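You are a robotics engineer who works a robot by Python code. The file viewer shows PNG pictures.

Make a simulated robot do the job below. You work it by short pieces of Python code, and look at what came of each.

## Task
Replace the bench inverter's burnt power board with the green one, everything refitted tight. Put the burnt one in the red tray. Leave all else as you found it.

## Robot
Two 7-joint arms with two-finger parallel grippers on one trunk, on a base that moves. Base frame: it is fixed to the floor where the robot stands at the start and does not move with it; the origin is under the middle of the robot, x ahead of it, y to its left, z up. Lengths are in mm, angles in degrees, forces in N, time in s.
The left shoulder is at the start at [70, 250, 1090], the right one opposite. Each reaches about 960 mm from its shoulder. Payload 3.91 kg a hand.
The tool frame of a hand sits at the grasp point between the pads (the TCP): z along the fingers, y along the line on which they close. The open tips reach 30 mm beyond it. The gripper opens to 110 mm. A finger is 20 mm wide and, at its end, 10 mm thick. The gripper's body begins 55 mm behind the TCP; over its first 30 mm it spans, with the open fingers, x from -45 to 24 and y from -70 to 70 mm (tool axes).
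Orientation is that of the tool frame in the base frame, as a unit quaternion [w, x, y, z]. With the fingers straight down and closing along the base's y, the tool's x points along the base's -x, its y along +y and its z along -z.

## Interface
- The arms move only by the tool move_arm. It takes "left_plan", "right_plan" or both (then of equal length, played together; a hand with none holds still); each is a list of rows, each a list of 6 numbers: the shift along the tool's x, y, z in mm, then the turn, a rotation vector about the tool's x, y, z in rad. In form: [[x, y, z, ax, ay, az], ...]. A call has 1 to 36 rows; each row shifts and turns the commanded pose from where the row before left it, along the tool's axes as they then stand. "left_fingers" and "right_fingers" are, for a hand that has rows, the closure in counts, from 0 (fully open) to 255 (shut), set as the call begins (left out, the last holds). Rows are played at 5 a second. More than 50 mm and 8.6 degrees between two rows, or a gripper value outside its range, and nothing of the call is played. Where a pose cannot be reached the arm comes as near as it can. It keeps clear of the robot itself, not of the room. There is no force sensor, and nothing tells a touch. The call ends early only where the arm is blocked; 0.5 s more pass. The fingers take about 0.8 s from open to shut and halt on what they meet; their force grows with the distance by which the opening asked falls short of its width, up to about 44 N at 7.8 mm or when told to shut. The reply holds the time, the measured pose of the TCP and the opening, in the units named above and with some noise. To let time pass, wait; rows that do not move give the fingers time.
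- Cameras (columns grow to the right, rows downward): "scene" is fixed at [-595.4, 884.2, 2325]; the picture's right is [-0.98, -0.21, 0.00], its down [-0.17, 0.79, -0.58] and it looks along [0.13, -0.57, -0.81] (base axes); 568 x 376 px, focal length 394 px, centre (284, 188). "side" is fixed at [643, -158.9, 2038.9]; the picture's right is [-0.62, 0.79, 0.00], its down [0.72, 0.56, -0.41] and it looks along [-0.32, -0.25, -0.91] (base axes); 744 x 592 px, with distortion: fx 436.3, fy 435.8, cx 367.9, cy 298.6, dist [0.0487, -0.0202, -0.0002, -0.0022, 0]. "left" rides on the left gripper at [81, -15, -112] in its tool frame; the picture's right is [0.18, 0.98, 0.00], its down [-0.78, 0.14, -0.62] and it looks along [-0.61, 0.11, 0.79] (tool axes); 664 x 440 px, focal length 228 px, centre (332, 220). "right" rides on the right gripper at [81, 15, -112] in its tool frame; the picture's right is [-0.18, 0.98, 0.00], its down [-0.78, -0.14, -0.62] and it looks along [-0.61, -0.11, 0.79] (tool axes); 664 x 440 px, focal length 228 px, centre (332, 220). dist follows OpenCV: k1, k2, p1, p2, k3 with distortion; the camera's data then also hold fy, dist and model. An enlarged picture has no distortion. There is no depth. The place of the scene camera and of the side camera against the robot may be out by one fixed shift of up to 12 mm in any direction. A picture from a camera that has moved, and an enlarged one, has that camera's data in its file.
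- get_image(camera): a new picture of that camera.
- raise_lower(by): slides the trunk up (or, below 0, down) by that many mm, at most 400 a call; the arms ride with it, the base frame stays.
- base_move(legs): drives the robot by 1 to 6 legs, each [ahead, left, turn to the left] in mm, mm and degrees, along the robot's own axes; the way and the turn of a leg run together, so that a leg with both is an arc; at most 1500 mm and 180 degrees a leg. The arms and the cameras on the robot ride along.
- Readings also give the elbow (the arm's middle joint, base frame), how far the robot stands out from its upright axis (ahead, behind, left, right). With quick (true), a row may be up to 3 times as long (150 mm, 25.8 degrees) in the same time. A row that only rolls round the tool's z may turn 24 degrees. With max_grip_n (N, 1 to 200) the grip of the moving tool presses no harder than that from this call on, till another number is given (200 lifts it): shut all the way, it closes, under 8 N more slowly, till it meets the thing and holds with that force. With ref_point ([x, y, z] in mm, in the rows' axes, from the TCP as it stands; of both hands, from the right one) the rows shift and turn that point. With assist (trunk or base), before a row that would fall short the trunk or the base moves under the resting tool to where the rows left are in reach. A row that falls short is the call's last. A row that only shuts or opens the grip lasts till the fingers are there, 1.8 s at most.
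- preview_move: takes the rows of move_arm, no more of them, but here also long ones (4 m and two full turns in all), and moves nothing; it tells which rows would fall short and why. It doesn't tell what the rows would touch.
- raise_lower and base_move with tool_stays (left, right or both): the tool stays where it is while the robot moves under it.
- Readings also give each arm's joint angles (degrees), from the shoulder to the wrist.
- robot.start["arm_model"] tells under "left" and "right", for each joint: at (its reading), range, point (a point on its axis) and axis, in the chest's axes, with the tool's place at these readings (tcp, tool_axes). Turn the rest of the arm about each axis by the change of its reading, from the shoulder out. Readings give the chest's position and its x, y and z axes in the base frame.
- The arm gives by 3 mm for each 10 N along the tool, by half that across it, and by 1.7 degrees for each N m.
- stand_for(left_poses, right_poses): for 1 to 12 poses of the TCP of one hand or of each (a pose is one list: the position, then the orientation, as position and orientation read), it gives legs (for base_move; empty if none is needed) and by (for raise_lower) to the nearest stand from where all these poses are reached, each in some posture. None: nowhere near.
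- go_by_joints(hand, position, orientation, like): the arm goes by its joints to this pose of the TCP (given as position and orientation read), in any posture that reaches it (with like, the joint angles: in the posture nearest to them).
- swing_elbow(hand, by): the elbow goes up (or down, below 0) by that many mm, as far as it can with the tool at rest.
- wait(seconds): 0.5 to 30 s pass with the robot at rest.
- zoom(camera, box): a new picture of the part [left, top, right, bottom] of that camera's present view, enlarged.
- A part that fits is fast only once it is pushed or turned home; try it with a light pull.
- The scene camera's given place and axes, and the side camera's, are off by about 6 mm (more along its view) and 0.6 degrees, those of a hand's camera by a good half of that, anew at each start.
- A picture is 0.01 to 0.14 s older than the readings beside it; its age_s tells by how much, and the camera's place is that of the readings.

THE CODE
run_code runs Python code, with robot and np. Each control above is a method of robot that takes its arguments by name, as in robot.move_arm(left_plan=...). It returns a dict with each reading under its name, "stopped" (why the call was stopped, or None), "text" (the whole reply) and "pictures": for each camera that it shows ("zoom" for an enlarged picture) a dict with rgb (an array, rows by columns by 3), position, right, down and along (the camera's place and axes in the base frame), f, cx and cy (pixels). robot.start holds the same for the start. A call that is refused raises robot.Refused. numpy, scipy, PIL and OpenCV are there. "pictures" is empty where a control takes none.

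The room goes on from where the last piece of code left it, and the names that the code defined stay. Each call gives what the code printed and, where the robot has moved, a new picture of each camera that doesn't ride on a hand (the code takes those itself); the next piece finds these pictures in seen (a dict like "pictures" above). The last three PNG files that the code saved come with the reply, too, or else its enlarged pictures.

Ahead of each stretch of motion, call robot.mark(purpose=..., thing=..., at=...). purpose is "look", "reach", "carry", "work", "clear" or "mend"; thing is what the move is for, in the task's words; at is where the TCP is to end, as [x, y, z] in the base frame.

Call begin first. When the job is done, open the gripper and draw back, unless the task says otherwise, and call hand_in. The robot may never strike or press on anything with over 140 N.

Request:
begin()

```text
The code runs in /workdir/runs/start0.
time_s: 0.0
left_position: [500.6, 2.4, 1006.6]
left_orientation: [0.0, 0.001, 1.0, 0.001]
left_gripper_width: 110.1
left_joint angles: [81.5, 15.3, -63.6, 104.3, 87.5, -115.2, 86.6]
left_elbow: [460.2, 337.7, 1041.5]
right_position: [393.8, -520.8, 1087.1]
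right_orientation: [0.0, 0.0, 1.0, 0.001]
right_gripper_width: 109.9
right_joint angles: [19.8, 114.0, -7.0, 113.0, 116.2, -93.6, 18.1]
right_elbow: [38.9, -616.9, 1245.7]
trunk travel left (down, up): [-525.0, 415.0]
robot x, y, heading: [-1.3, -0.8, -0.3]
stands out: [546.0, 290.0, 410.0, 699.0]
chest position: [4.2, -1.1, 1090.4]
chest axes: [[1.0, 0.0, -0.003], [0.0, 1.0, 0.0017], [0.003, -0.0017, 1.0]]
at 0 s; pictures: scene, side
```

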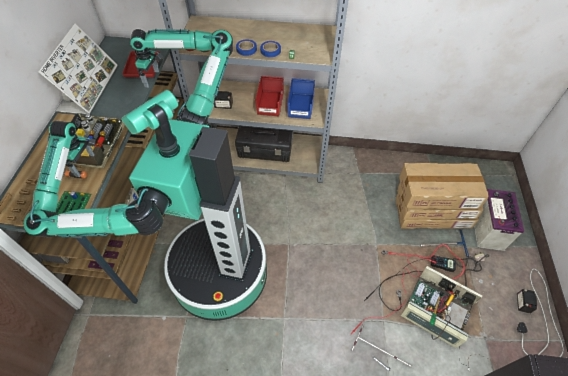

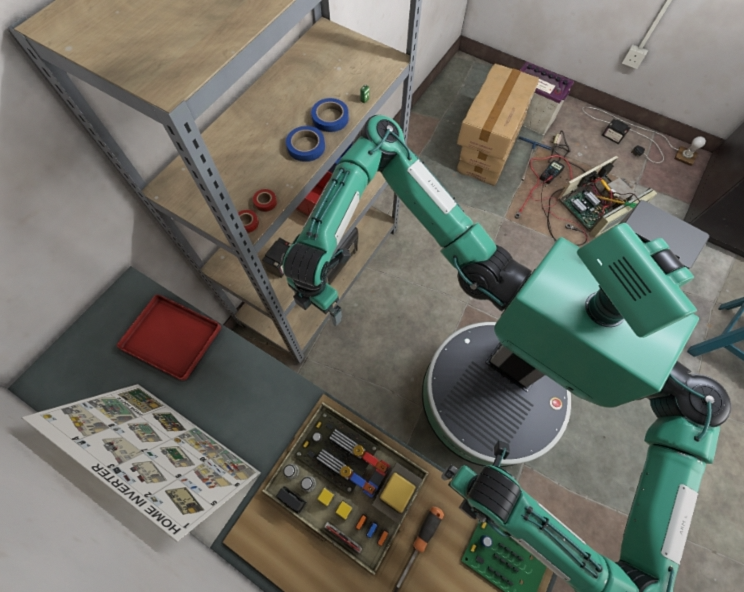

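```python
from PIL import Image
import json
print(robot.start.keys())
print(json.dumps(robot.start['arm_model'])[:3000])
def save(p,name,scale=1):
    im=Image.fromarray(p['rgb'].astype(np.uint8))
    if scale!=1: im=im.resize((int(im.width*scale),int(im.height*scale)),Image.LANCZOS)
    im.save(name)
def Z(cam,box,name=None):
    r=robot.zoom(camera=cam,box=box)
    p=r['pictures']['zoom']
    if name: save(p,name)
    return p
p1=Z('side',[250,380,450,590],'a.png')
print({k:(v if k!='rgb' else v.shape) for k,v in p1.items()})
p2=Z('side',[10,370,270,550],'b.png')
p3=Z('side',[380,470,580,592],'c.png')
```

```text
dict_keys(['stopped', 'text', 'time_s', 'left_position', 'left_orientation', 'left_gripper_width', 'left_joint angles', 'left_elbow', 'right_position', 'right_orientation', 'right_gripper_width', 'right_joint angles', 'right_elbow', 'trunk travel left (down, up)', 'robot x, y, heading', 'stands out', 'chest position', 'chest axes', 'pictures', 'arm_model'])
{"left": {"at": [81.5, 15.28, -63.64, 104.34, 87.47, -115.24, 86.56], "range": [[-66.0, 170.0], [-23.0, 147.0], [-147.0, 147.0], [2.0, 144.0], [-164.0, 164.0], [-115.0, 115.0], [-172.0, 172.0]], "point": [[66.7, 176.2, 0.2], [66.7, 251.8, 0.1], [181.2, 283.4, -16.7], [454.5, 339.9, -47.8], [480.6, 233.9, 2.2], [493.7, 7.0, 110.1], [494.0, 6.9, 55.1]], "axis": [[0.0, -1.0, 0.0017], [0.1448, 0.0017, 0.9895], [-0.9545, -0.2633, 0.1401], [-0.014, -0.4299, -0.9028], [-0.0522, 0.9019, -0.4287], [-0.9982, -0.0601, -0.0049], [-0.005, 0.0023, 1.0]], "slides": [false, false, false, false, false, false, false], "tcp": [494.7, 6.5, -79.9], "tool_axes": [[-1.0, 0.0, -0.005], [0.0, 1.0, -0.0023], [0.005, -0.0023, -1.0]]}, "right": {"at": [19.84, 113.95, -7.03, 113.0, 116.24, -93.57, 18.15], "range": [[-66.0, 170.0], [-23.0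, 147.0], [-147.0, 147.0], [2.0, 144.0], [-164.0, 164.0], [-115.0, 115.0], [-172.0, 172.0]], "point": [[66.7, -172.6, 0.8], [66.7, -248.2, 1.0], [50.0, -357.7, 46.9], [30.5, -614.4, 158.8], [147.8, -594.8, 175.6], [386.3, -516.4, 192.3], [386.6, -516.5, 137.3]], "axis": [[0.0, -1.0, 0.0017], [-0.9396, -0.0006, -0.3422], [-0.1389, -0.9132, 0.383], [-0.1953, 0.4044, 0.8935], [0.948, 0.3114, 0.0663], [0.3118, -0.9501, 0.0035], [0.005, -0.002, -1.0]], "slides": [false, false, false, false, false, false, false], "tcp": [387.3, -516.8, 2.3], "tool_axes": [[-1.0, -0.0004, -0.005], [-0.0004, 1.0, -0.002], [0.005, -0.002, -1.0]]}}
{'position': array([ 643. , -158.9, 2038.9]), 'right': array([-0.6179,  0.7863,  0.    ]), 'down': array([ 0.7182,  0.5644, -0.407 ]), 'along': array([-0.32  , -0.2514, -0.9134]), 'f': 1251.0, 'cx': 422.2, 'cy': -232.4, 'age_s': 0.098, 'rgb': (590, 744, 3)}
at 0 s; pictures: a.png, b.png, c.png
```

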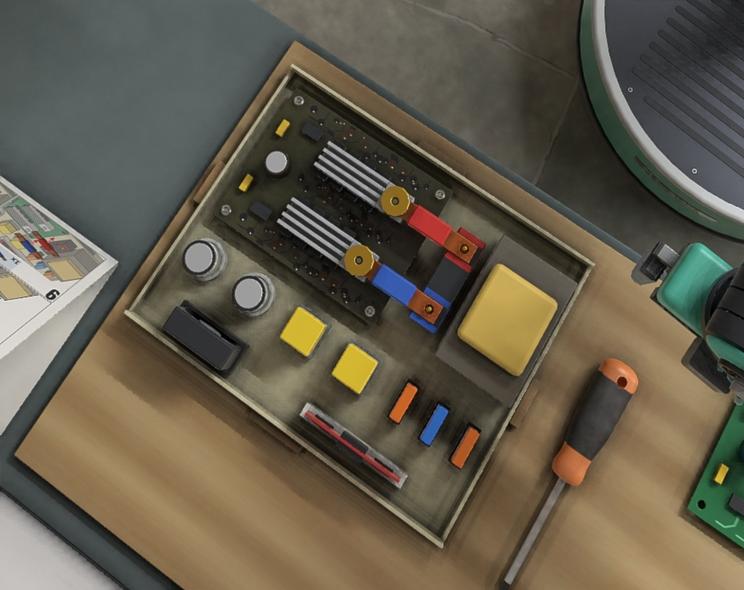

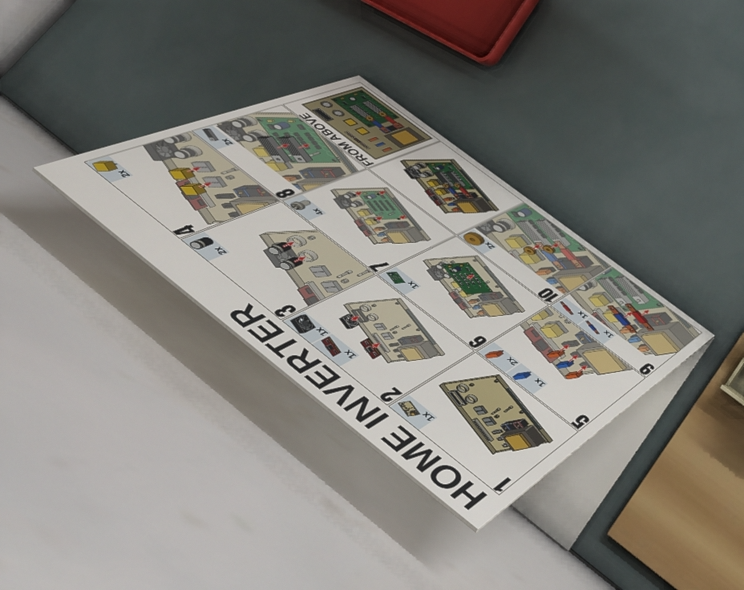

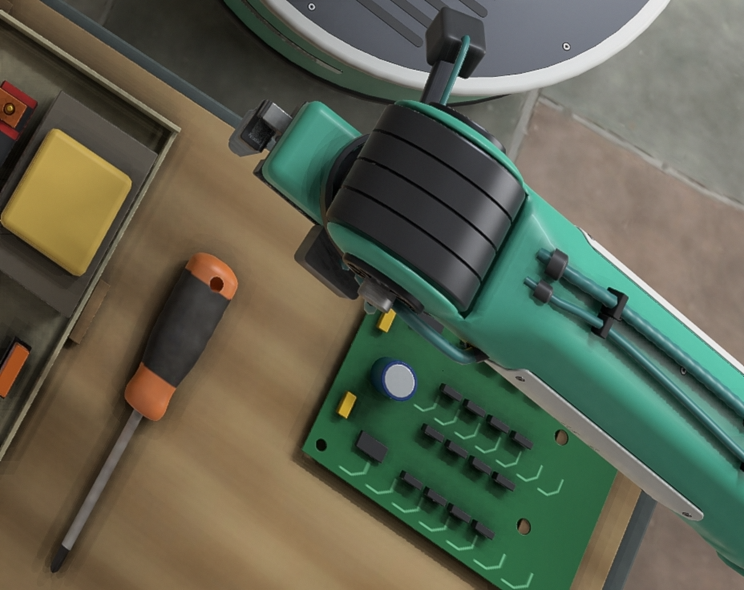

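```python
p=Z('scene',[30,15,130,120],'a.png')
pl=robot.get_image(camera='left')['pictures']['left']; save(pl,'b.png',1.5)
pr=robot.get_image(camera='right')['pictures']['right']; save(pr,'c.png',1.5)
print({k:(v if k!='rgb' else v.shape) for k,v in pl.items()})
print({k:(v if k!='rgb' else v.shape) for k,v in pr.items()})
```

```text
{'position': array([ 418.8,  -13. , 1120.2]), 'right': array([-0.1783,  0.984 ,  0.001 ]), 'down': array([0.7764, 0.14  , 0.6145]), 'along': array([ 0.6045,  0.1104, -0.7889]), 'f': 228.3, 'cx': 332.0, 'cy': 220.0, 'age_s': 0.05, 'rgb': (440, 664, 3)}
{'position': array([ 312.9, -504.7, 1199.6]), 'right': array([0.1767, 0.9843, 0.0017]), 'down': array([ 0.7757, -0.1404,  0.6153]), 'along': array([ 0.6059, -0.1074, -0.7883]), 'f': 228.3, 'cx': 332.0, 'cy': 220.0, 'age_s': 0.032, 'rgb': (440, 664, 3)}
at 0 s; pictures: a.png, b.png, c.png
```

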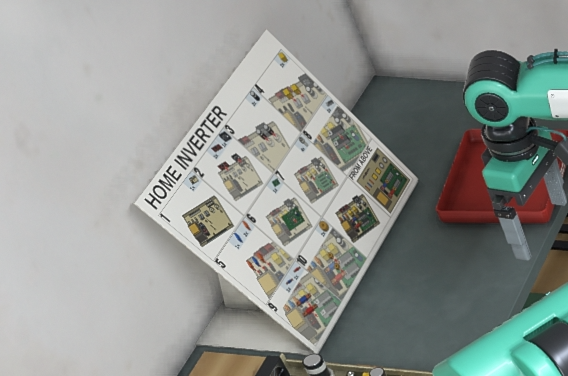

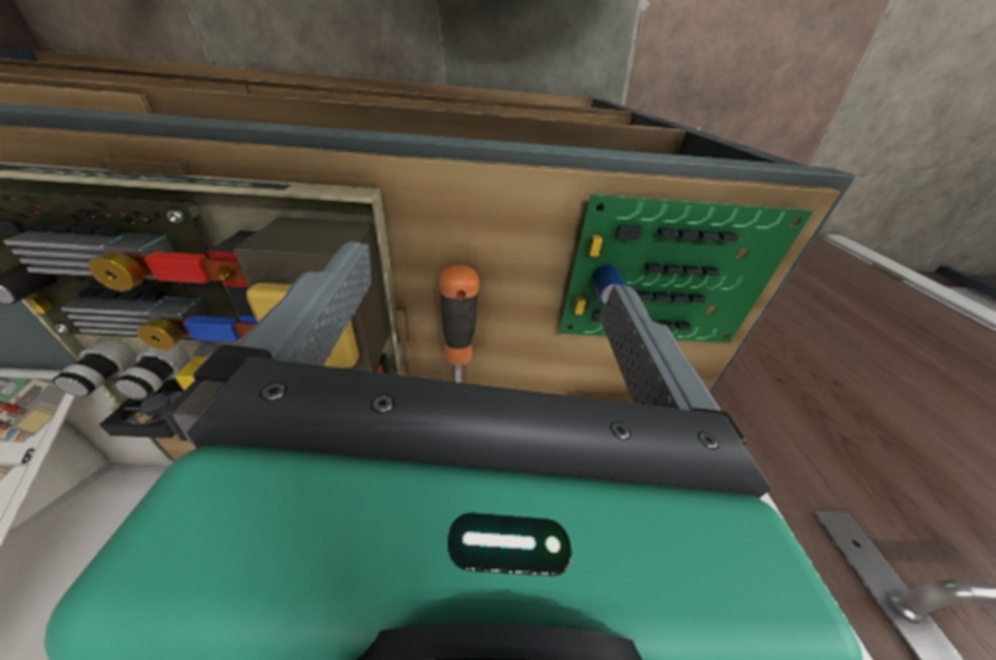

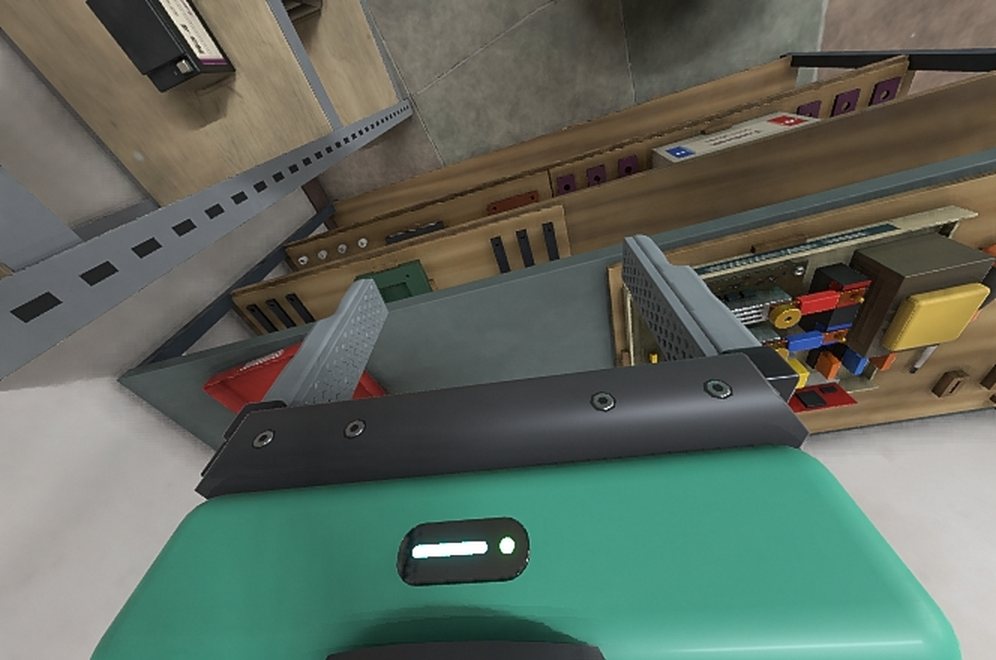

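```python
import cv2
def ray(p,u,v):
    d=p['along']+p['right']*(u-p['cx'])/p['f']+p['down']*(v-p['cy'])/p['f']
    return d/np.linalg.norm(d)
def proj(p,X):
    X=np.asarray(X,float)-p['position']
    z=X@p['along']
    return np.stack([p['cx']+p['f']*(X@p['right'])/z, p['cy']+p['f']*(X@p['down'])/z],-1)
def onz(p,u,v,z):
    d=ray(p,u,v); t=(z-p['position'][2])/d[2]; return p['position']+t*d
def tri(obs):
    A=np.zeros((3,3));b=np.zeros(3)
    for p,u,v in obs:
        d=ray(p,u,v);M=np.eye(3)-np.outer(d,d);A+=M;b+=M@p['position']
    X=np.linalg.solve(A,b)
    res=[np.linalg.norm(np.cross(X-p['position'],ray(p,u,v))) for p,u,v in obs]
    return X,np.round(res,1)
# poster corners in p2 
cs=[(476,530),(34,168),(360,76),(713,335)]
dirs=[ray(p2,*c) for c in cs]
tiles=[]
acc=np.zeros((1500,1900,3),np.float32);w=np.zeros((1500,1900,1),np.float32)
for box in ([20,380,144,479],[80,380,204,479],[140,400,264,499],[140,450,264,549],[70,440,194,539]):
    p=Z('side',box)
    src=np.float32([proj(p,p['position']+d*1000) for d in dirs])
    H=cv2.getPerspectiveTransform(src,np.float32([[0,0],[1900,0],[1900,1500],[0,1500]]))
    acc+=cv2.warpPerspective(p['rgb'].astype(np.float32),H,(1900,1500),flags=cv2.INTER_CUBIC)
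    w+=cv2.warpPerspective(np.ones(p['rgb'].shape[:2],np.float32),H,(1900,1500),flags=cv2.INTER_CUBIC)[...,None]
im=np.clip(acc/np.maximum(w,1e-3),0,255).astype(np.uint8)
Image.fromarray(im).save('a.png')
```

```text
at 0 s; pictures: a.png
```

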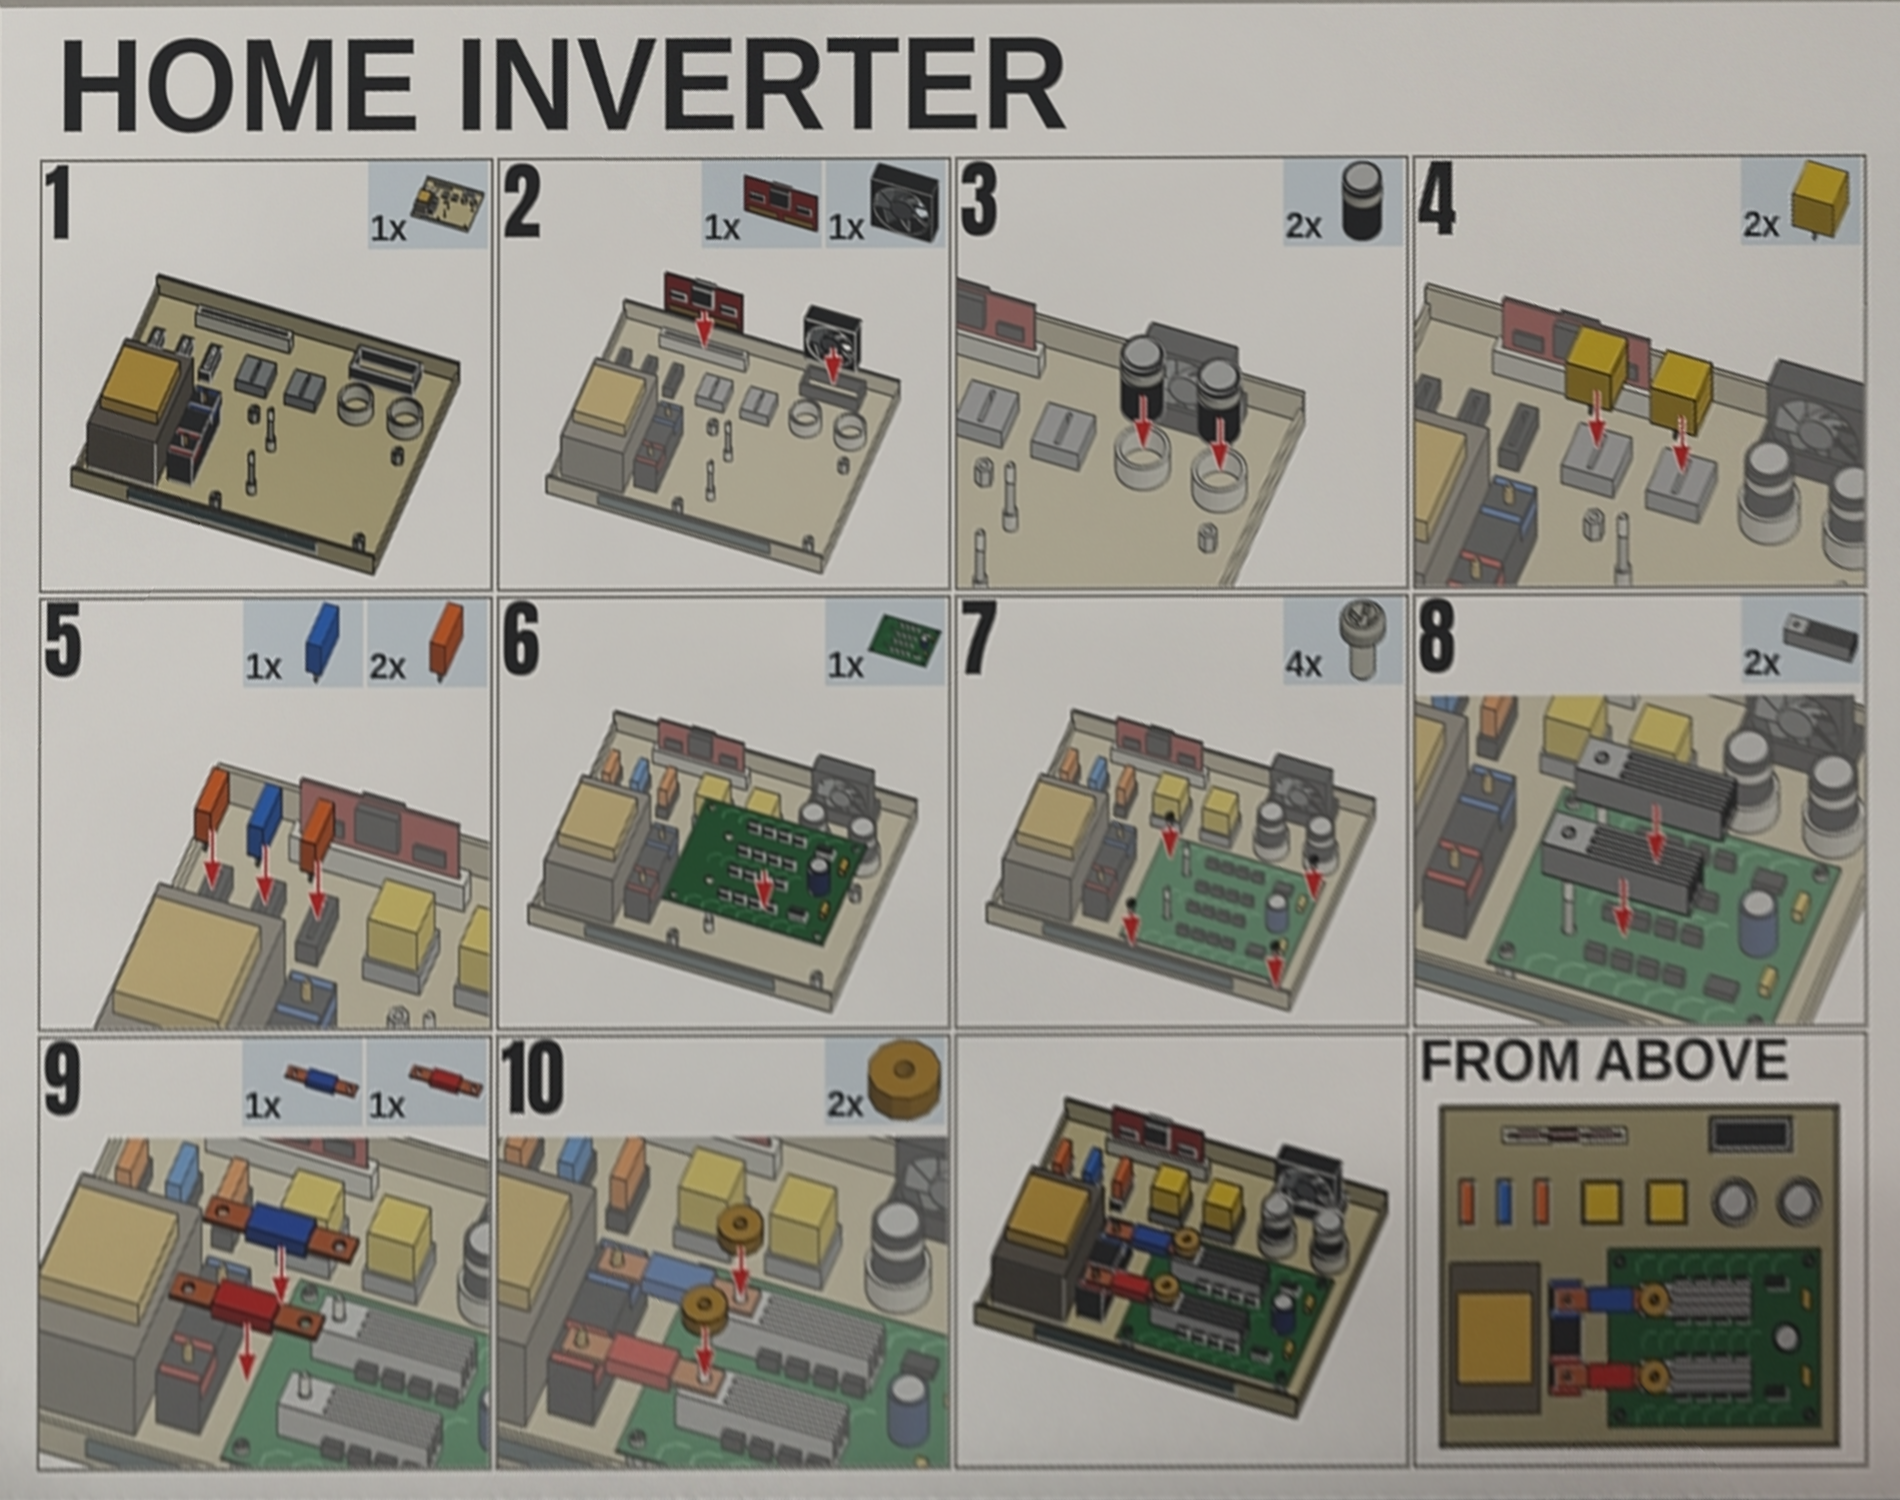

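```python
S1=Z('side',[295,395,419,494],'a.png')
S2=Z('side',[380,490,504,589],'b.png')
S3=Z('scene',[0,100,150,250],'c.png')
```

```text
at 0 s; pictures: a.png, b.png, c.png
```

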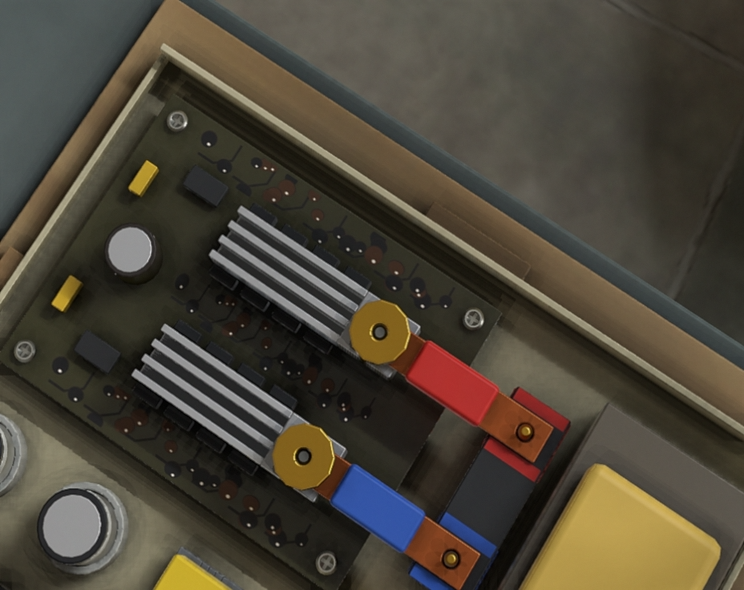

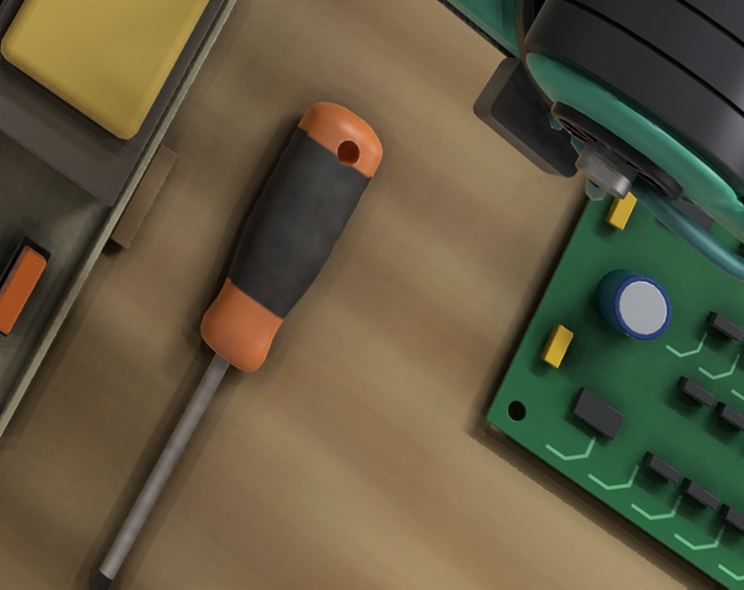

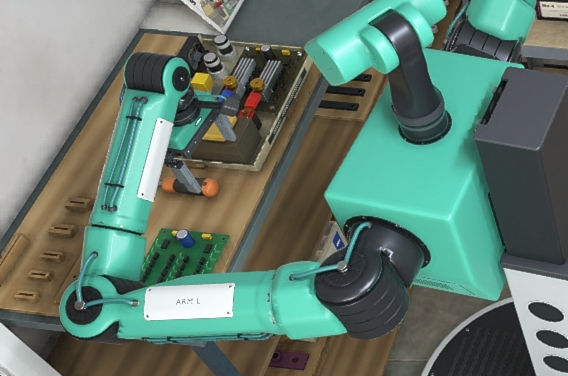

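```python
L1=Z('left',[0,110,220,256],'a.png')
L2=Z('left',[360,110,580,256],'b.png')
R1=Z('right',[440,130,664,290],'c.png')
for p in (L1,L2,R1): print({k:(v if k!='rgb' else v.shape) for k,v in p.items()})
```

```text
{'position': array([ 418.8,  -13. , 1120.2]), 'right': array([-0.1783,  0.984 ,  0.001 ]), 'down': array([0.7764, 0.14  , 0.6145]), 'along': array([ 0.6045,  0.1104, -0.7889]), 'f': 687.9, 'cx': 1000.5, 'cy': 331.5, 'age_s': 0.05, 'rgb': (440, 664, 3)}
{'position': array([ 418.8,  -13. , 1120.2]), 'right': array([-0.1783,  0.984 ,  0.001 ]), 'down': array([0.7764, 0.14  , 0.6145]), 'along': array([ 0.6045,  0.1104, -0.7889]), 'f': 687.9, 'cx': -83.9, 'cy': 331.5, 'age_s': 0.05, 'rgb': (440, 664, 3)}
{'position': array([ 312.9, -504.7, 1199.6]), 'right': array([0.1767, 0.9843, 0.0017]), 'down': array([ 0.7757, -0.1404,  0.6153]), 'along': array([ 0.6059, -0.1074, -0.7883]), 'f': 627.7, 'cx': -249.0, 'cy': 247.5, 'age_s': 0.032, 'rgb': (440, 664, 3)}
at 0 s; pictures: a.png, b.png, c.png
```

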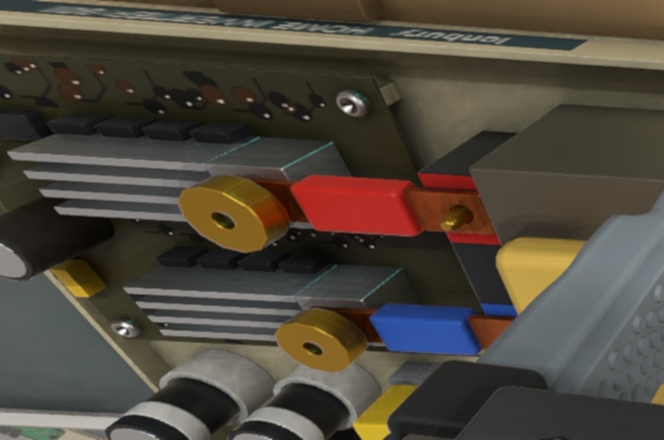

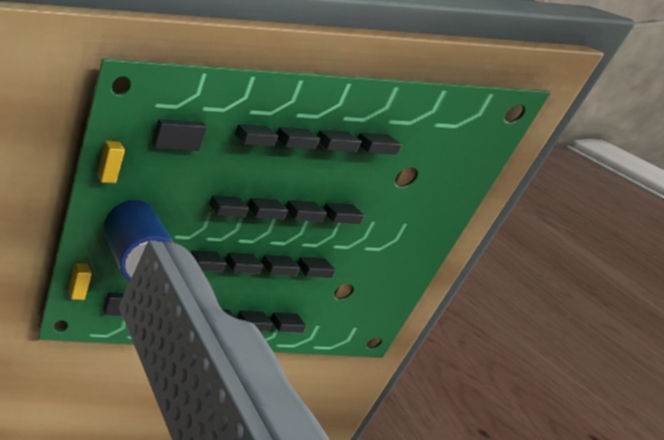

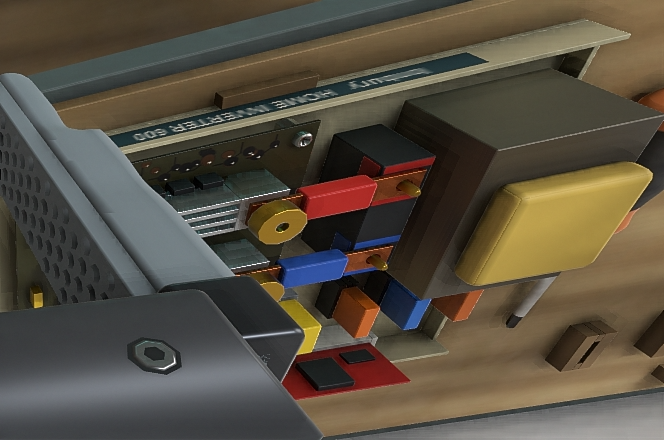

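```python
C1=Z('scene',[50,100,144,162],'a.png')
C2=Z('scene',[0,165,94,227],'b.png')
L3=Z('left',[240,150,380,270],'c.png')
```

```text
at 0 s; pictures: a.png, b.png, c.png
```

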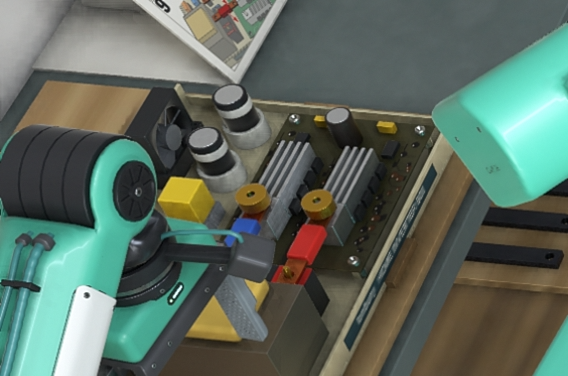

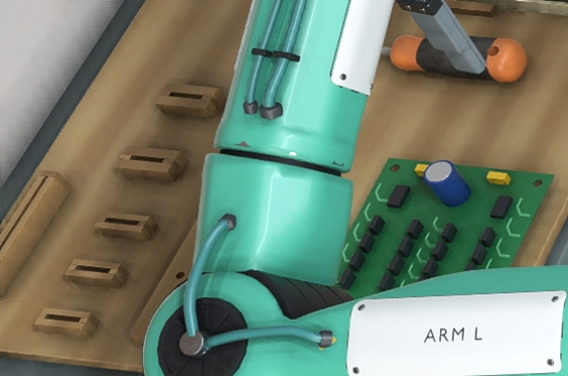

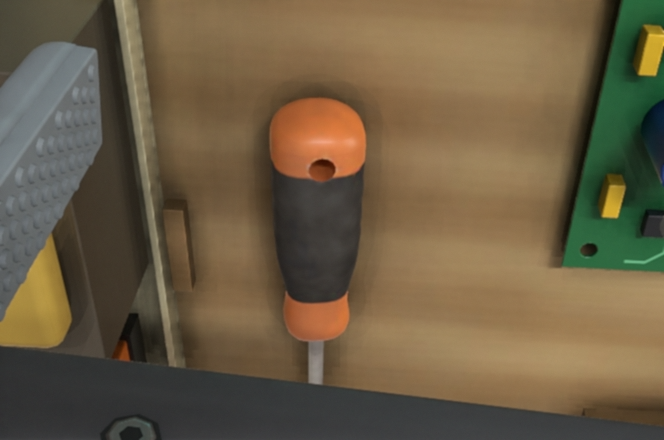

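```python
np.set_printoptions(precision=1,suppress=True,linewidth=150)
F={'A':[(S1,177,120),(C1,420,130)],
'B':[(S1,474,318),(L1,350,102),(R1,304,140),(C1,353,261)],
'C':[(S1,24,350),(L1,124,328),(C1,293,118)],
'nr':[(S1,380,332),(L1,224,220),(R1,282,227),(C1,318,200)],
'nb':[(S1,303,456),(L1,313,349),(C1,252,195)],
'pr':[(S1,526,431),(L1,450,220),(R1,416,192)],
'pb':[(S1,451,559),(R1,383,265)],
'cap':[(S1,130,249),(C1,338,115)],
'gC':[(S2,517,410),(L2,61,326),(L3,589,250)],
'gcap':[(S2,643,307),(C2,439,171)],
'hole':[(S2,348,152),(L3,322,170)],
}
for k,o in F.items(): print(k,*tri(o))
```

```text
A [ 560.9 -370.   860.9] [5.9 5.9]
B [ 543.8 -217.7  872.8] [8.9 8.1 0.6 7.5]
C [ 670.6 -356.9  874.1] [8.  6.3 7.7]
nr [ 574.4 -243.   910.7] [9.3 7.1 0.3 8.5]
nb [ 630.1 -237.4  910.7] [9.  7.2 8.7]
pr [ 568.8 -172.9  907.3] [7.9 6.9 3.1]
pb [ 629.1 -160.9  898.3] [1.1 1.1]
cap [ 614.9 -346.5  889.5] [6.5 6.5]
gC [608.3  98.  851.6] [7.4 3.7 3.7]
gcap [544.1 110.8 887.5] [7.6 7.6]
hole [572.9  -8.9 881.6] [7.3 7.3]
at 0 s; pictures: none, as the robot has not moved
```

```python
SS=Z('side',[0,0,744,592],'a.png')
T1=Z('side',[110,280,234,390],'b.png')
print({k:(v if k!='rgb' else v.shape) for k,v in SS.items()})
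SC=Z('scene',[0,0,284,188],'c.png')
```

```text
{'position': array([ 643. , -158.9, 2038.9]), 'right': array([-0.6,  0.8,  0. ]), 'down': array([ 0.7,  0.6, -0.4]), 'along': array([-0.3, -0.3, -0.9]), 'f': 442.1, 'cx': 366.4, 'cy': 297.3, 'age_s': 0.098, 'rgb': (590, 744, 3)}
at 0 s; pictures: a.png, b.png, c.png
```

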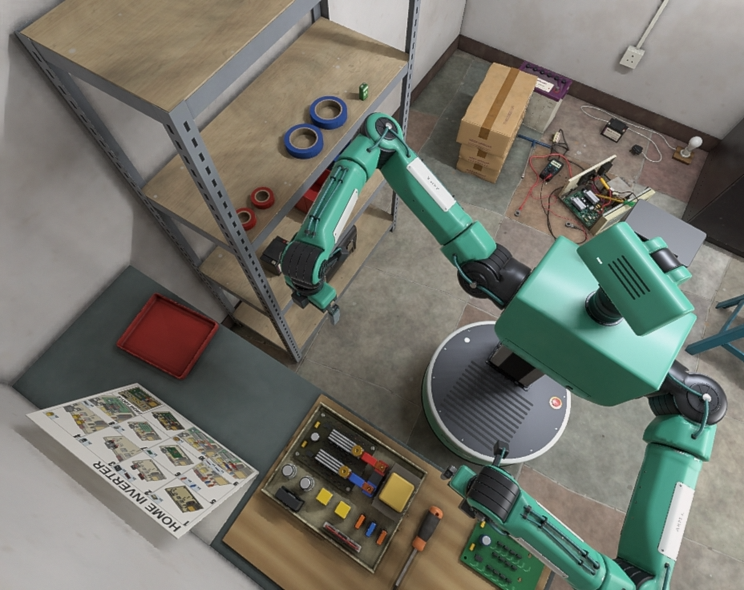

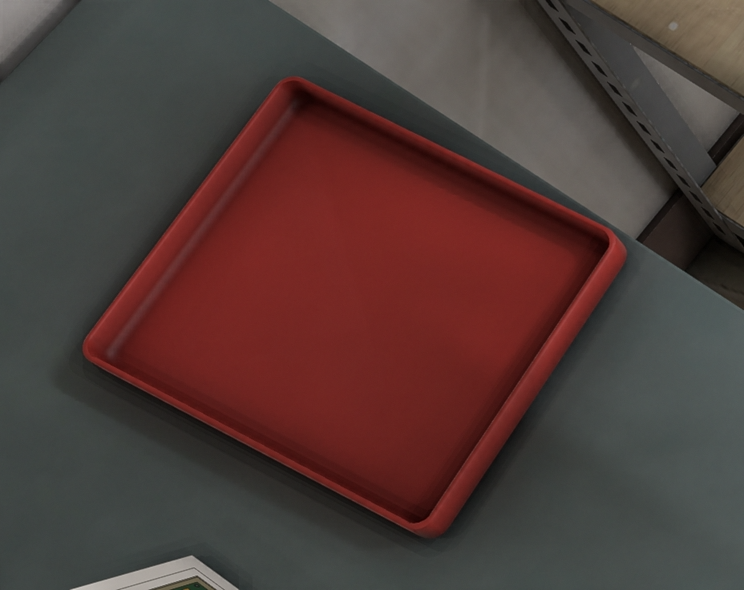

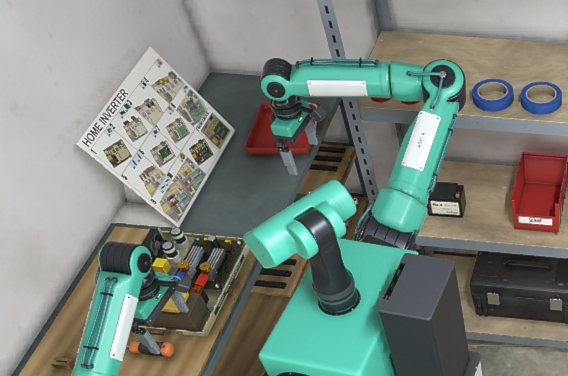

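```python
from scipy.spatial.transform import Rotation as Rot
from scipy.optimize import least_squares
camof={id(x):c for c,xs in dict(side=[S1,S2,SS,T1,p1,p2,p3],scene=[C1,C2,S3,SC],left=[L1,L2,L3,pl],right=[R1,pr]).items() for x in xs}
def corr(p,c):
    R=Rot.from_rotvec(c[3:]).as_matrix()
    q=dict(p);q['position']=p['position']+c[:3]
    for k in('right','down','along'): q[k]=R@p[k]
    return q
F.update({
'gcapS':[(S2,643,307),(C2,439,171)],
'gA':[(L2,121,85),(C2,538,182)],
'gC':[(S2,517,410),(L2,61,326),(L3,589,250),(C2,396,168)],
'gs1':[(L2,405,176),(p3,561,437)],
'gs2':[(L2,344,291),(p3,524,526)],
'cornerNL':[(p1,594,263),(pl,380/1.5,188/1.5),(R1,632,36)],
'cornerFL':[(p1,443,547),(R1,448,351)],
'tip':[(p3,55,571),(R1,510,327)],
'tabc':[(SS,131,265),(SC,213,72),(pr,118/1.5,379/1.5)],
'post1':[(p2,476,530),(SC,76,142)],
'post2':[(p2,34,168),(SC,150,46)],
'post3':[(p2,360,76),(SC,235,129)],
'post4':[(p2,713,335),(SC,180,227),(pl,77/1.5,372/1.5)],
})
F['post4']=F['post4'][:2]
cams=['side','scene','left','right']
names=list(F)
X0=np.array([tri(F[k])[0] for k in names])
def res(v):
    c={k:v[6*i:6*i+6] for i,k in enumerate(cams)};X=v[24:].reshape(-1,3);r=[]
    for k,x in zip(names,X):
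        for p,u,w in F[k]:
            r+=list((proj(corr(p,c[camof[id(p)]]),x)-[u,w])/1.5)
    for k in cams:
        s=(9,0.008) if k in('side','scene') else (2.5,0.005)
        r+=list(c[k][:3]/s[0])+list(c[k][3:]/s[1])
    return np.array(r)
s=least_squares(res,np.r_[np.zeros(24),X0.ravel()],loss='soft_l1',x_scale='jac')
CC={k:s.x[6*i:6*i+6] for i,k in enumerate(cams)}
for k in cams: print(k,CC[k][:3],np.degrees(CC[k][3:]))
for k in names: print(k,*tri([(corr(p,CC[camof[id(p)]]),u,v) for p,u,v in F[k]]))
cs_=lambda p:corr(p,CC[camof[id(p)]])
print('shelf foot',onz(cs_(SS),302,360,0),onz(cs_(SS),394,232,0))
for uv in [(290,72),(630,248),(438,542),(80,352)]: print('tray',onz(cs_(T1),*uv,870))
for uv in [(297,41),(15,457)]: print('wood',onz(cs_(p1),*uv,853))
for uv in [(294,66),(594,263),(443,547),(124,313)]: print('chassis',onz(cs_(p1),*uv,885))
```

```text
side [-7.2 -7.2  0. ] [-0.2 -0.   0.2]
scene [ 3.  -5.9  5.1] [ 0.1 -0.   0. ]
left [-0.3  1.2 -2.4] [ 0.4  0.1 -0.4]
right [ 0.6 -0.2  1.7] [-1.  -0.2  0.1]
A [ 558.8 -375.8  870.2] [0.4 0.4]
B [ 543.4 -224.1  871.2] [0.4 0.5 0.4 0.7]
C [ 670.8 -364.4  871.3] [0.4 0.4 0.7]
nr [ 574.  -249.4  909.5] [0.5 0.5 0.3 0.9]
nb [ 629.7 -243.7  909.4] [0.2 0.7 0.9]
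pr [ 566.5 -179.5  902.8] [0.3 0.3 0.1]
pb [ 622.5 -173.4  901.4] [0.4 0.4]
cap [ 612.4 -352.2  898.8] [0.2 0.2]
gC [599.   90.2 863.2] [0.1 0.1 0.1 0. ]
gcap [541.6 102.5 894.1] [0. 0.]
hole [566.9 -14.4 884.2] [0. 0.]
gcapS [541.6 102.5 894.1] [0. 0.]
gA [488.2  78.8 862.9] [0.3 0.3]
gs1 [503.4 205.  862. ] [0.1 0.1]
gs2 [558.8 210.7 862.9] [0.1 0.1]
cornerNL [503.5 -81.7 869.3] [2.8 4.6 3.4]
cornerFL [752.3 -57.  871.5] [0.5 0.5]
tip [755.6   2.3 852.1] [0. 0.]
tabc [ 584.1 -807.6 1103.1] [ 92.5 153.1 156.3]
post1 [ 911.1 -399.3 1110.3] [1.6 1.6]
post2 [ 956.6 -821.1 1102.1] [0.9 0.9]
post3 [ 805.4 -832.9  846.3] [0.7 0.7]
post4 [ 762.9 -417.8  843.6] [1.8 1.8]
shelf foot [ 368.3 -776.5    0. ] [-473.9 -861.6    0. ]
tray [ 595.1 -988.2  870. ]
tray [ 551.5 -767.1  870. ]
tray [ 721.5 -728.4  870. ]
tray [ 769.2 -950.   870. ]
wood [ 516.7 -416.3  853. ]
wood [ 925.3 -375.   853. ]
chassis [ 538.9 -396.8  885. ]
chassis [506.2 -85.4 885. ]
chassis [751.3 -58.6 885. ]
chassis [ 785.1 -374.6  885. ]
at 0 s; pictures: none, as the robot has not moved
```

```python
for k in('tabc','cornerNL','gcapS'): F.pop(k)
names=list(F)
X0=np.array([tri(F[k])[0] for k in names])
s=least_squares(res,np.r_[np.zeros(24),X0.ravel()],loss='soft_l1',x_scale='jac')
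CC={k:s.x[6*i:6*i+6] for i,k in enumerate(cams)}
for k in cams: print(k,CC[k][:3],np.degrees(CC[k][3:]).round(2).tolist())
for k in names: print(k,*tri([(corr(p,CC[camof[id(p)]]),u,v) for p,u,v in F[k]]))
r=robot.get_image(camera='right')
print({k:v for k,v in r.items() if k!='pictures'})
print(robot.start['right_orientation'], r['pictures']['right']['along'].tolist())
RF1=Z('right',[190,170,300,243],'a.png')
RF2=Z('right',[380,145,490,218],'b.png')
print([m for m in dir(robot) if not m.startswith('_')])
```

```text
side [-6.6 -5.5 -1.3] [-0.29, 0.07, 0.21]
scene [ 2.1 -4.3  2.7] [-0.23, 0.02, 0.24]
left [-1.  2. -0.] [0.06, 0.0, -0.28]
right [ 1.3 -1.  -0.1] [-0.12, -0.07, -0.13]
A [ 558.5 -374.   876.7] [0.3 0.3]
B [ 542.8 -223.1  876.5] [0.2 0.4 0.2 0.6]
C [ 669.9 -362.4  877.4] [0.6 0.6 1. ]
nr [ 573.5 -248.4  914. ] [0.6 0.5 0.3 0.8]
nb [ 629.1 -242.5  914.2] [0.1 0.6 0.6]
pr [ 566.  -178.6  907.7] [0.3 0.6 0.4]
pb [ 621.8 -172.7  906.7] [0.4 0.4]
cap [ 611.9 -350.4  904.9] [0.2 0.2]
gC [598.1  89.9 865.7] [0.1 0.1 0.1 0.1]
gcap [540.8 102.1 896.3] [0.1 0.1]
hole [566.2 -14.4 887.3] [0. 0.]
gA [487.4  78.2 865.6] [0.2 0.2]
gs1 [502.6 204.6 863.4] [0.1 0.1]
gs2 [557.8 210.2 864.6] [0. 0.]
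cornerFL [750.6 -57.3 878.8] [0.2 0.2]
tip [753.7   1.3 860.9] [0.3 0.3]
post1 [ 909.2 -395.6 1116.1] [0.5 0.5]
post2 [ 952.2 -810.8 1113.7] [0.5 0.5]
post3 [ 803.  -825.2  858.2] [0.8 0.8]
post4 [ 761.4 -415.1  850.7] [1.5 1.5]
{'stopped': None, 'text': 'taken', 'taken': ''}
[0.0, 0.0, 1.0, 0.001] [0.6059, -0.1074, -0.7883]
['Refused', 'start']
at 0 s; pictures: a.png, b.png
```

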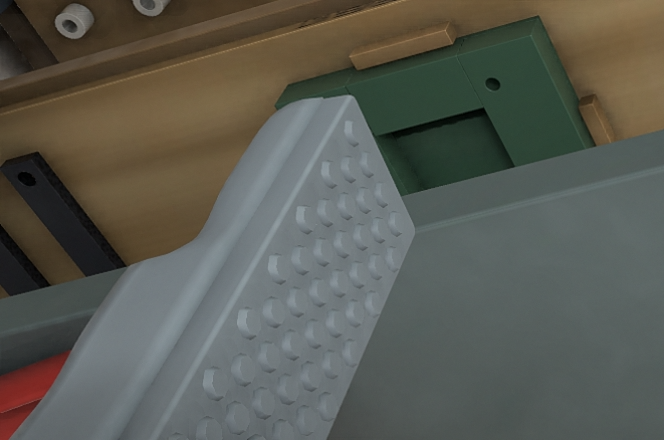

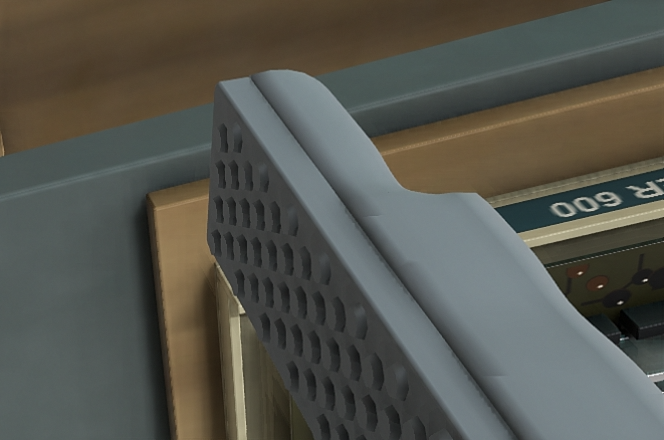

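```python
import time,pickle
from scipy.spatial.transform import Slerp
def q2R(q): return Rot.from_quat([q[1],q[2],q[3],q[0]]).as_matrix()
def R2q(R):
    q=Rot.from_matrix(R).as_quat(); return [float(q[3]),float(q[0]),float(q[1]),float(q[2])]
def Rz(a): return Rot.from_euler('z',a,degrees=True).as_matrix()
def Ry(a): return Rot.from_euler('y',a,degrees=True).as_matrix()
def Rx(a): return Rot.from_euler('x',a,degrees=True).as_matrix()
DOWN=np.diag([-1.,1,-1])
def D(yaw): return Rz(yaw)@DOWN
def camR(p): return np.stack([p['right'],p['down'],p['along']],1)
ST=dict(robot.start)
for h,ps in(('left',[pl,L1,L2,L3]),('right',[pr,R1,RF1,RF2])):
    R=q2R(ST[h+'_orientation']);P=np.array(ST[h+'_position'])
    for p in ps: print(h,(R.T@(p['position']-P)).round(2).tolist(),(R.T@camR(p)).T.round(4).tolist())
R=q2R(ST['right_orientation']);P=np.array(ST['right_position'])
for p,uvs,y in((RF1,[(354,96),(416,231)],-55),(RF2,[(217,82),(208,248)],55)):
    o=R.T@(p['position']-P)
    for uv in uvs:
        d=R.T@ray(p,*uv); print(o+d*(y-o[1])/d[1])
print(robot.stand_for(left_poses=[[670,-362,1060]+R2q(D(0))],right_poses=[[648,-795,910]+R2q(D(0)),[541,102,910]+R2q(D(0))]))
```

```text
left [81.77, -15.34, -113.63] [[0.1803, 0.9836, 0.001], [-0.7761, 0.1428, -0.6142], [-0.6043, 0.11, 0.7891]]
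left [81.77, -15.34, -113.63] [[0.1803, 0.9836, 0.001], [-0.7761, 0.1428, -0.6142], [-0.6043, 0.11, 0.7891]]
left [81.77, -15.34, -113.63] [[0.1803, 0.9836, 0.001], [-0.7761, 0.1428, -0.6142], [-0.6043, 0.11, 0.7891]]
left [81.77, -15.34, -113.63] [[0.1803, 0.9836, 0.001], [-0.7761, 0.1428, -0.6142], [-0.6043, 0.11, 0.7891]]
right [80.9, 16.32, -112.47] [[-0.1767, 0.9843, 0.0003], [-0.7757, -0.1392, -0.6156], [-0.6059, -0.109, 0.7881]]
right [80.9, 16.32, -112.47] [[-0.1767, 0.9843, 0.0003], [-0.7757, -0.1392, -0.6156], [-0.6059, -0.109, 0.7881]]
right [80.9, 16.32, -112.47] [[-0.1767, 0.9843, 0.0003], [-0.7757, -0.1392, -0.6156], [-0.6059, -0.109, 0.7881]]
right [80.9, 16.32, -112.47] [[-0.1767, 0.9843, 0.0003], [-0.7757, -0.1392, -0.6156], [-0.6059, -0.109, 0.7881]]
[ 13.1 -55.   27.7]
[ -6.3 -55.   27.7]
[19.3 55.  14.6]
[ 0.6 55.  14.9]
{'stopped': None, 'text': 'legs: [[150.0, -150.0, 0.0]]\nby: 200.0', 'legs': [[150.0, -150.0, 0.0]], 'by': 200.0, 'pictures': {}}
at 0 s; pictures: scene, side
```

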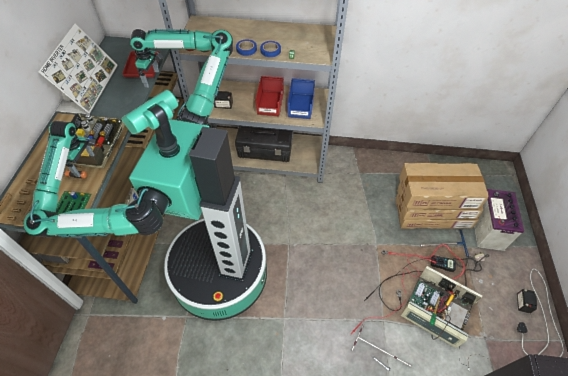

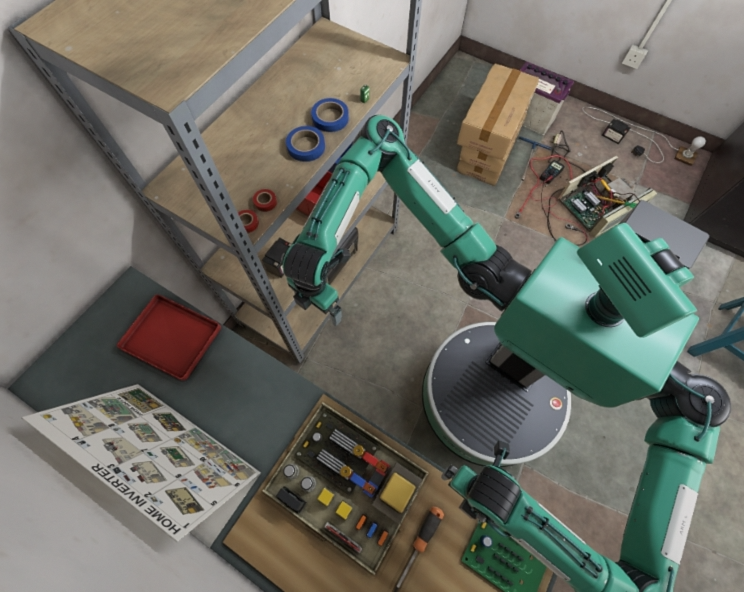

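```python
CMD={h:[np.array(ST[h+'_position'],float),q2R(ST[h+'_orientation'])] for h in('left','right')}
LOG=[]
def upd(r):
    global ST
    for k,v in r.items():
        if k not in('pictures','text'): ST[k]=v
    LOG.append({k:v for k,v in r.items() if k!='pictures'})
    if r.get('stopped'): print('STOPPED:',r['stopped'])
    return r
def meas(h): return np.array(ST[h+'_position'],float),q2R(ST[h+'_orientation'])
def yawof(R): 
    x=-R[:,0]; return np.degrees(np.arctan2(x[1],x[0]))
def show(*hs):
    for h in hs or('left','right'):
        P,R=meas(h);e=np.degrees(Rot.from_matrix(R@CMD[h][1].T).as_rotvec())
        print(h,'t',ST['time_s'],'P',P,'dP',P-CMD[h][0],'dR',e.round(2).tolist(),'yaw %.1f'%yawof(R),'w',ST[h+'_gripper_width'],'q',ST[h+'_joint angles'],'elb',ST[h+'_elbow'])
def dense(P0,R0,wps,blend=25):
    # wps: (P,R[,speed mm/row]); returns dense poses with rounded corners and a cost per step in rows
    Ps=[P0];Rs=[Rot.from_matrix(R0)];V=[]
    for w in wps:
        P=np.array(w[0],float) if w[0] is not None else Ps[-1];R=Rot.from_matrix(w[1]) if w[1] is not None else Rs[-1]
        v=w[2] if len(w)>2 else 40
        Pa,Ra=Ps[-1],Rs[-1];rv=(Ra.inv()*R).as_rotvec()
        n=max(2,int(max(np.linalg.norm(P-Pa),np.degrees(np.linalg.norm(rv))*2)/0.5))
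        for t in np.linspace(0,1,n+1)[1:]:
            Ps.append(Pa+(P-Pa)*t);Rs.append(Ra*Rot.from_rotvec(rv*t));V.append(v)
    Ps=np.array(Ps);N=len(Ps);k=int(blend*2)
    if k>0 and len(wps)>1:
        cs=np.vstack([np.zeros(3),np.cumsum(Ps,0)]);Q=Ps.copy()
        for i in range(N):
            m=min(k,i,N-1-i);Q[i]=(cs[i+m+1]-cs[i-m])/(2*m+1)
        Ps=Q
    Rr=Rot.concatenate(Rs)
    dp=np.linalg.norm(np.diff(Ps,axis=0),axis=1);da=np.degrees((Rr[:-1].inv()*Rr[1:]).magnitude())
    c=np.maximum(dp/np.array(V),da/7.8)
    return Ps,Rr,np.r_[0,np.cumsum(c)]
def sample(d,n=None,ease=True):
    Ps,Rr,c=d;T=c[-1]
    if n is None: n=max(1,int(np.ceil(T+(1.5 if ease and T>1.5 else 0))))
    w=np.ones(n)
    if ease and n>=3 and n>=T+1.2: w[0]=.55;w[-1]=.3;w[-2]=min(w[-2],.75 if n>=T+1.45 else 1)
    s=np.cumsum(w)/w.sum()*T
    c=c+np.arange(len(c))*1e-12
    sl=Slerp(c,Rr)
    return [(np.array([np.interp(t,c,Ps[:,j]) for j in range(3)]),sl(min(t,c[-1])).as_matrix()) for t in s]
def torows(h,poses,start=None):
    P,R=start or CMD[h];rows=[]
    for P1,R1 in poses:
        rows.append([float(x) for x in np.r_[R.T@(P1-P),Rot.from_matrix(R.T@R1).as_rotvec()]]);P,R=P1,R1
    return rows
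def cnt(w): return int(np.clip(round(255*(1-w/110)),0,255))
def play(poses,width=None,**kw):
    # poses: {hand:[(P,R)..]}
    n=max(len(v) for v in poses.values());r=None
    poses={h:v+[v[-1]]*(n-len(v)) for h,v in poses.items()}
    for i in range(0,n,36):
        a=dict(kw)
        for h,v in poses.items():
            a[h+'_plan']=torows(h,v[i:i+36])
            if width and h in width and i==0: a[h+'_fingers']=cnt(width[h])
        r=upd(robot.move_arm(**a))
        for h,v in poses.items(): CMD[h]=[v[i:i+36][-1][0].copy(),v[i:i+36][-1][1].copy()]
        if r.get('stopped'):
            print(r['text']);raise RuntimeError('stopped')
    return r
def go(h,wps,w=None,blend=25,**kw):
    return play({h:sample(dense(*CMD[h],wps,blend))},None if w is None else {h:w},**kw)
def go2(lw,rw,wl=None,wr=None,blend=25,**kw):
    dl=dense(*CMD['left'],lw,blend);dr=dense(*CMD['right'],rw,blend)
    n=int(np.ceil(max(dl[2][-1],dr[2][-1])+1.5))
    W={k:v for k,v in(('left',wl),('right',wr)) if v is not None}
    return play({'left':sample(dl,n),'right':sample(dr,n)},W,**kw)
def pv(h,wps,blend=25):
    ps=sample(dense(*CMD[h],wps,blend))
    if len(ps)>36: ps=ps[1::2]+[ps[-1]]
    print(robot.preview_move(**{h+'_plan':torows(h,ps)})['text'])
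def mark(p,t,at): robot.mark(purpose=p,thing=t,at=[float(x) for x in at])
PICS=[]
def HZ(h,box=None,name=None,scale=1):
    p=robot.zoom(camera=h,box=[int(round(b)) for b in box])['pictures']['zoom'] if box is not None else robot.get_image(camera=h)['pictures'][h]
    p=dict(p);p['cam']=h;p['t']=ST['time_s']
    if h in CMD: p['cmd']=(CMD[h][0].copy(),CMD[h][1].copy());p['meas']=meas(h);p['w']=ST[h+'_gripper_width']
    if name: save(p,name,scale)
    PICS.append(p);return p
pv('right',[([420,-190,1060],D(0))]);pv('left',[([450,190,1060],D(0))])
mark('reach','thumb nut on the red strap',[420,-190,1060])
go2([([450,190,1060],D(0))],[([420,-190,1060],D(0))],wr=42)
show();print(ST['stands out'],ST['chest position'])
RF3=HZ('right',[280,150,390,223],'a.png')
```

```text
every row is in reach
every row is in reach
left t 3.1 P [ 449.   191.4 1059.3] dP [-1.   1.4 -0.7] dR [0.11, 0.0, -0.11] yaw -0.1 w 110.1 q [103.8, 48.2, -78.8, 121.4, 109.4, -103.1, 76.3] elb [342.4, 537.2, 1159.0]
right t 3.1 P [ 418.5 -188.4 1061.1] dP [-1.5  1.6  1.1] dR [-0.23, 0.11, 0.0] yaw -0.0 w 41.7 q [-31.8, 138.5, 51.3, 126.0, 127.0, -73.4, 64.1] elb [244.1, -502.4, 1345.9]
[496.0, 290.0, 610.0, 587.0] [2.9, -0.5, 1089.2]
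at 3 s; pictures: scene, side, a.png
```

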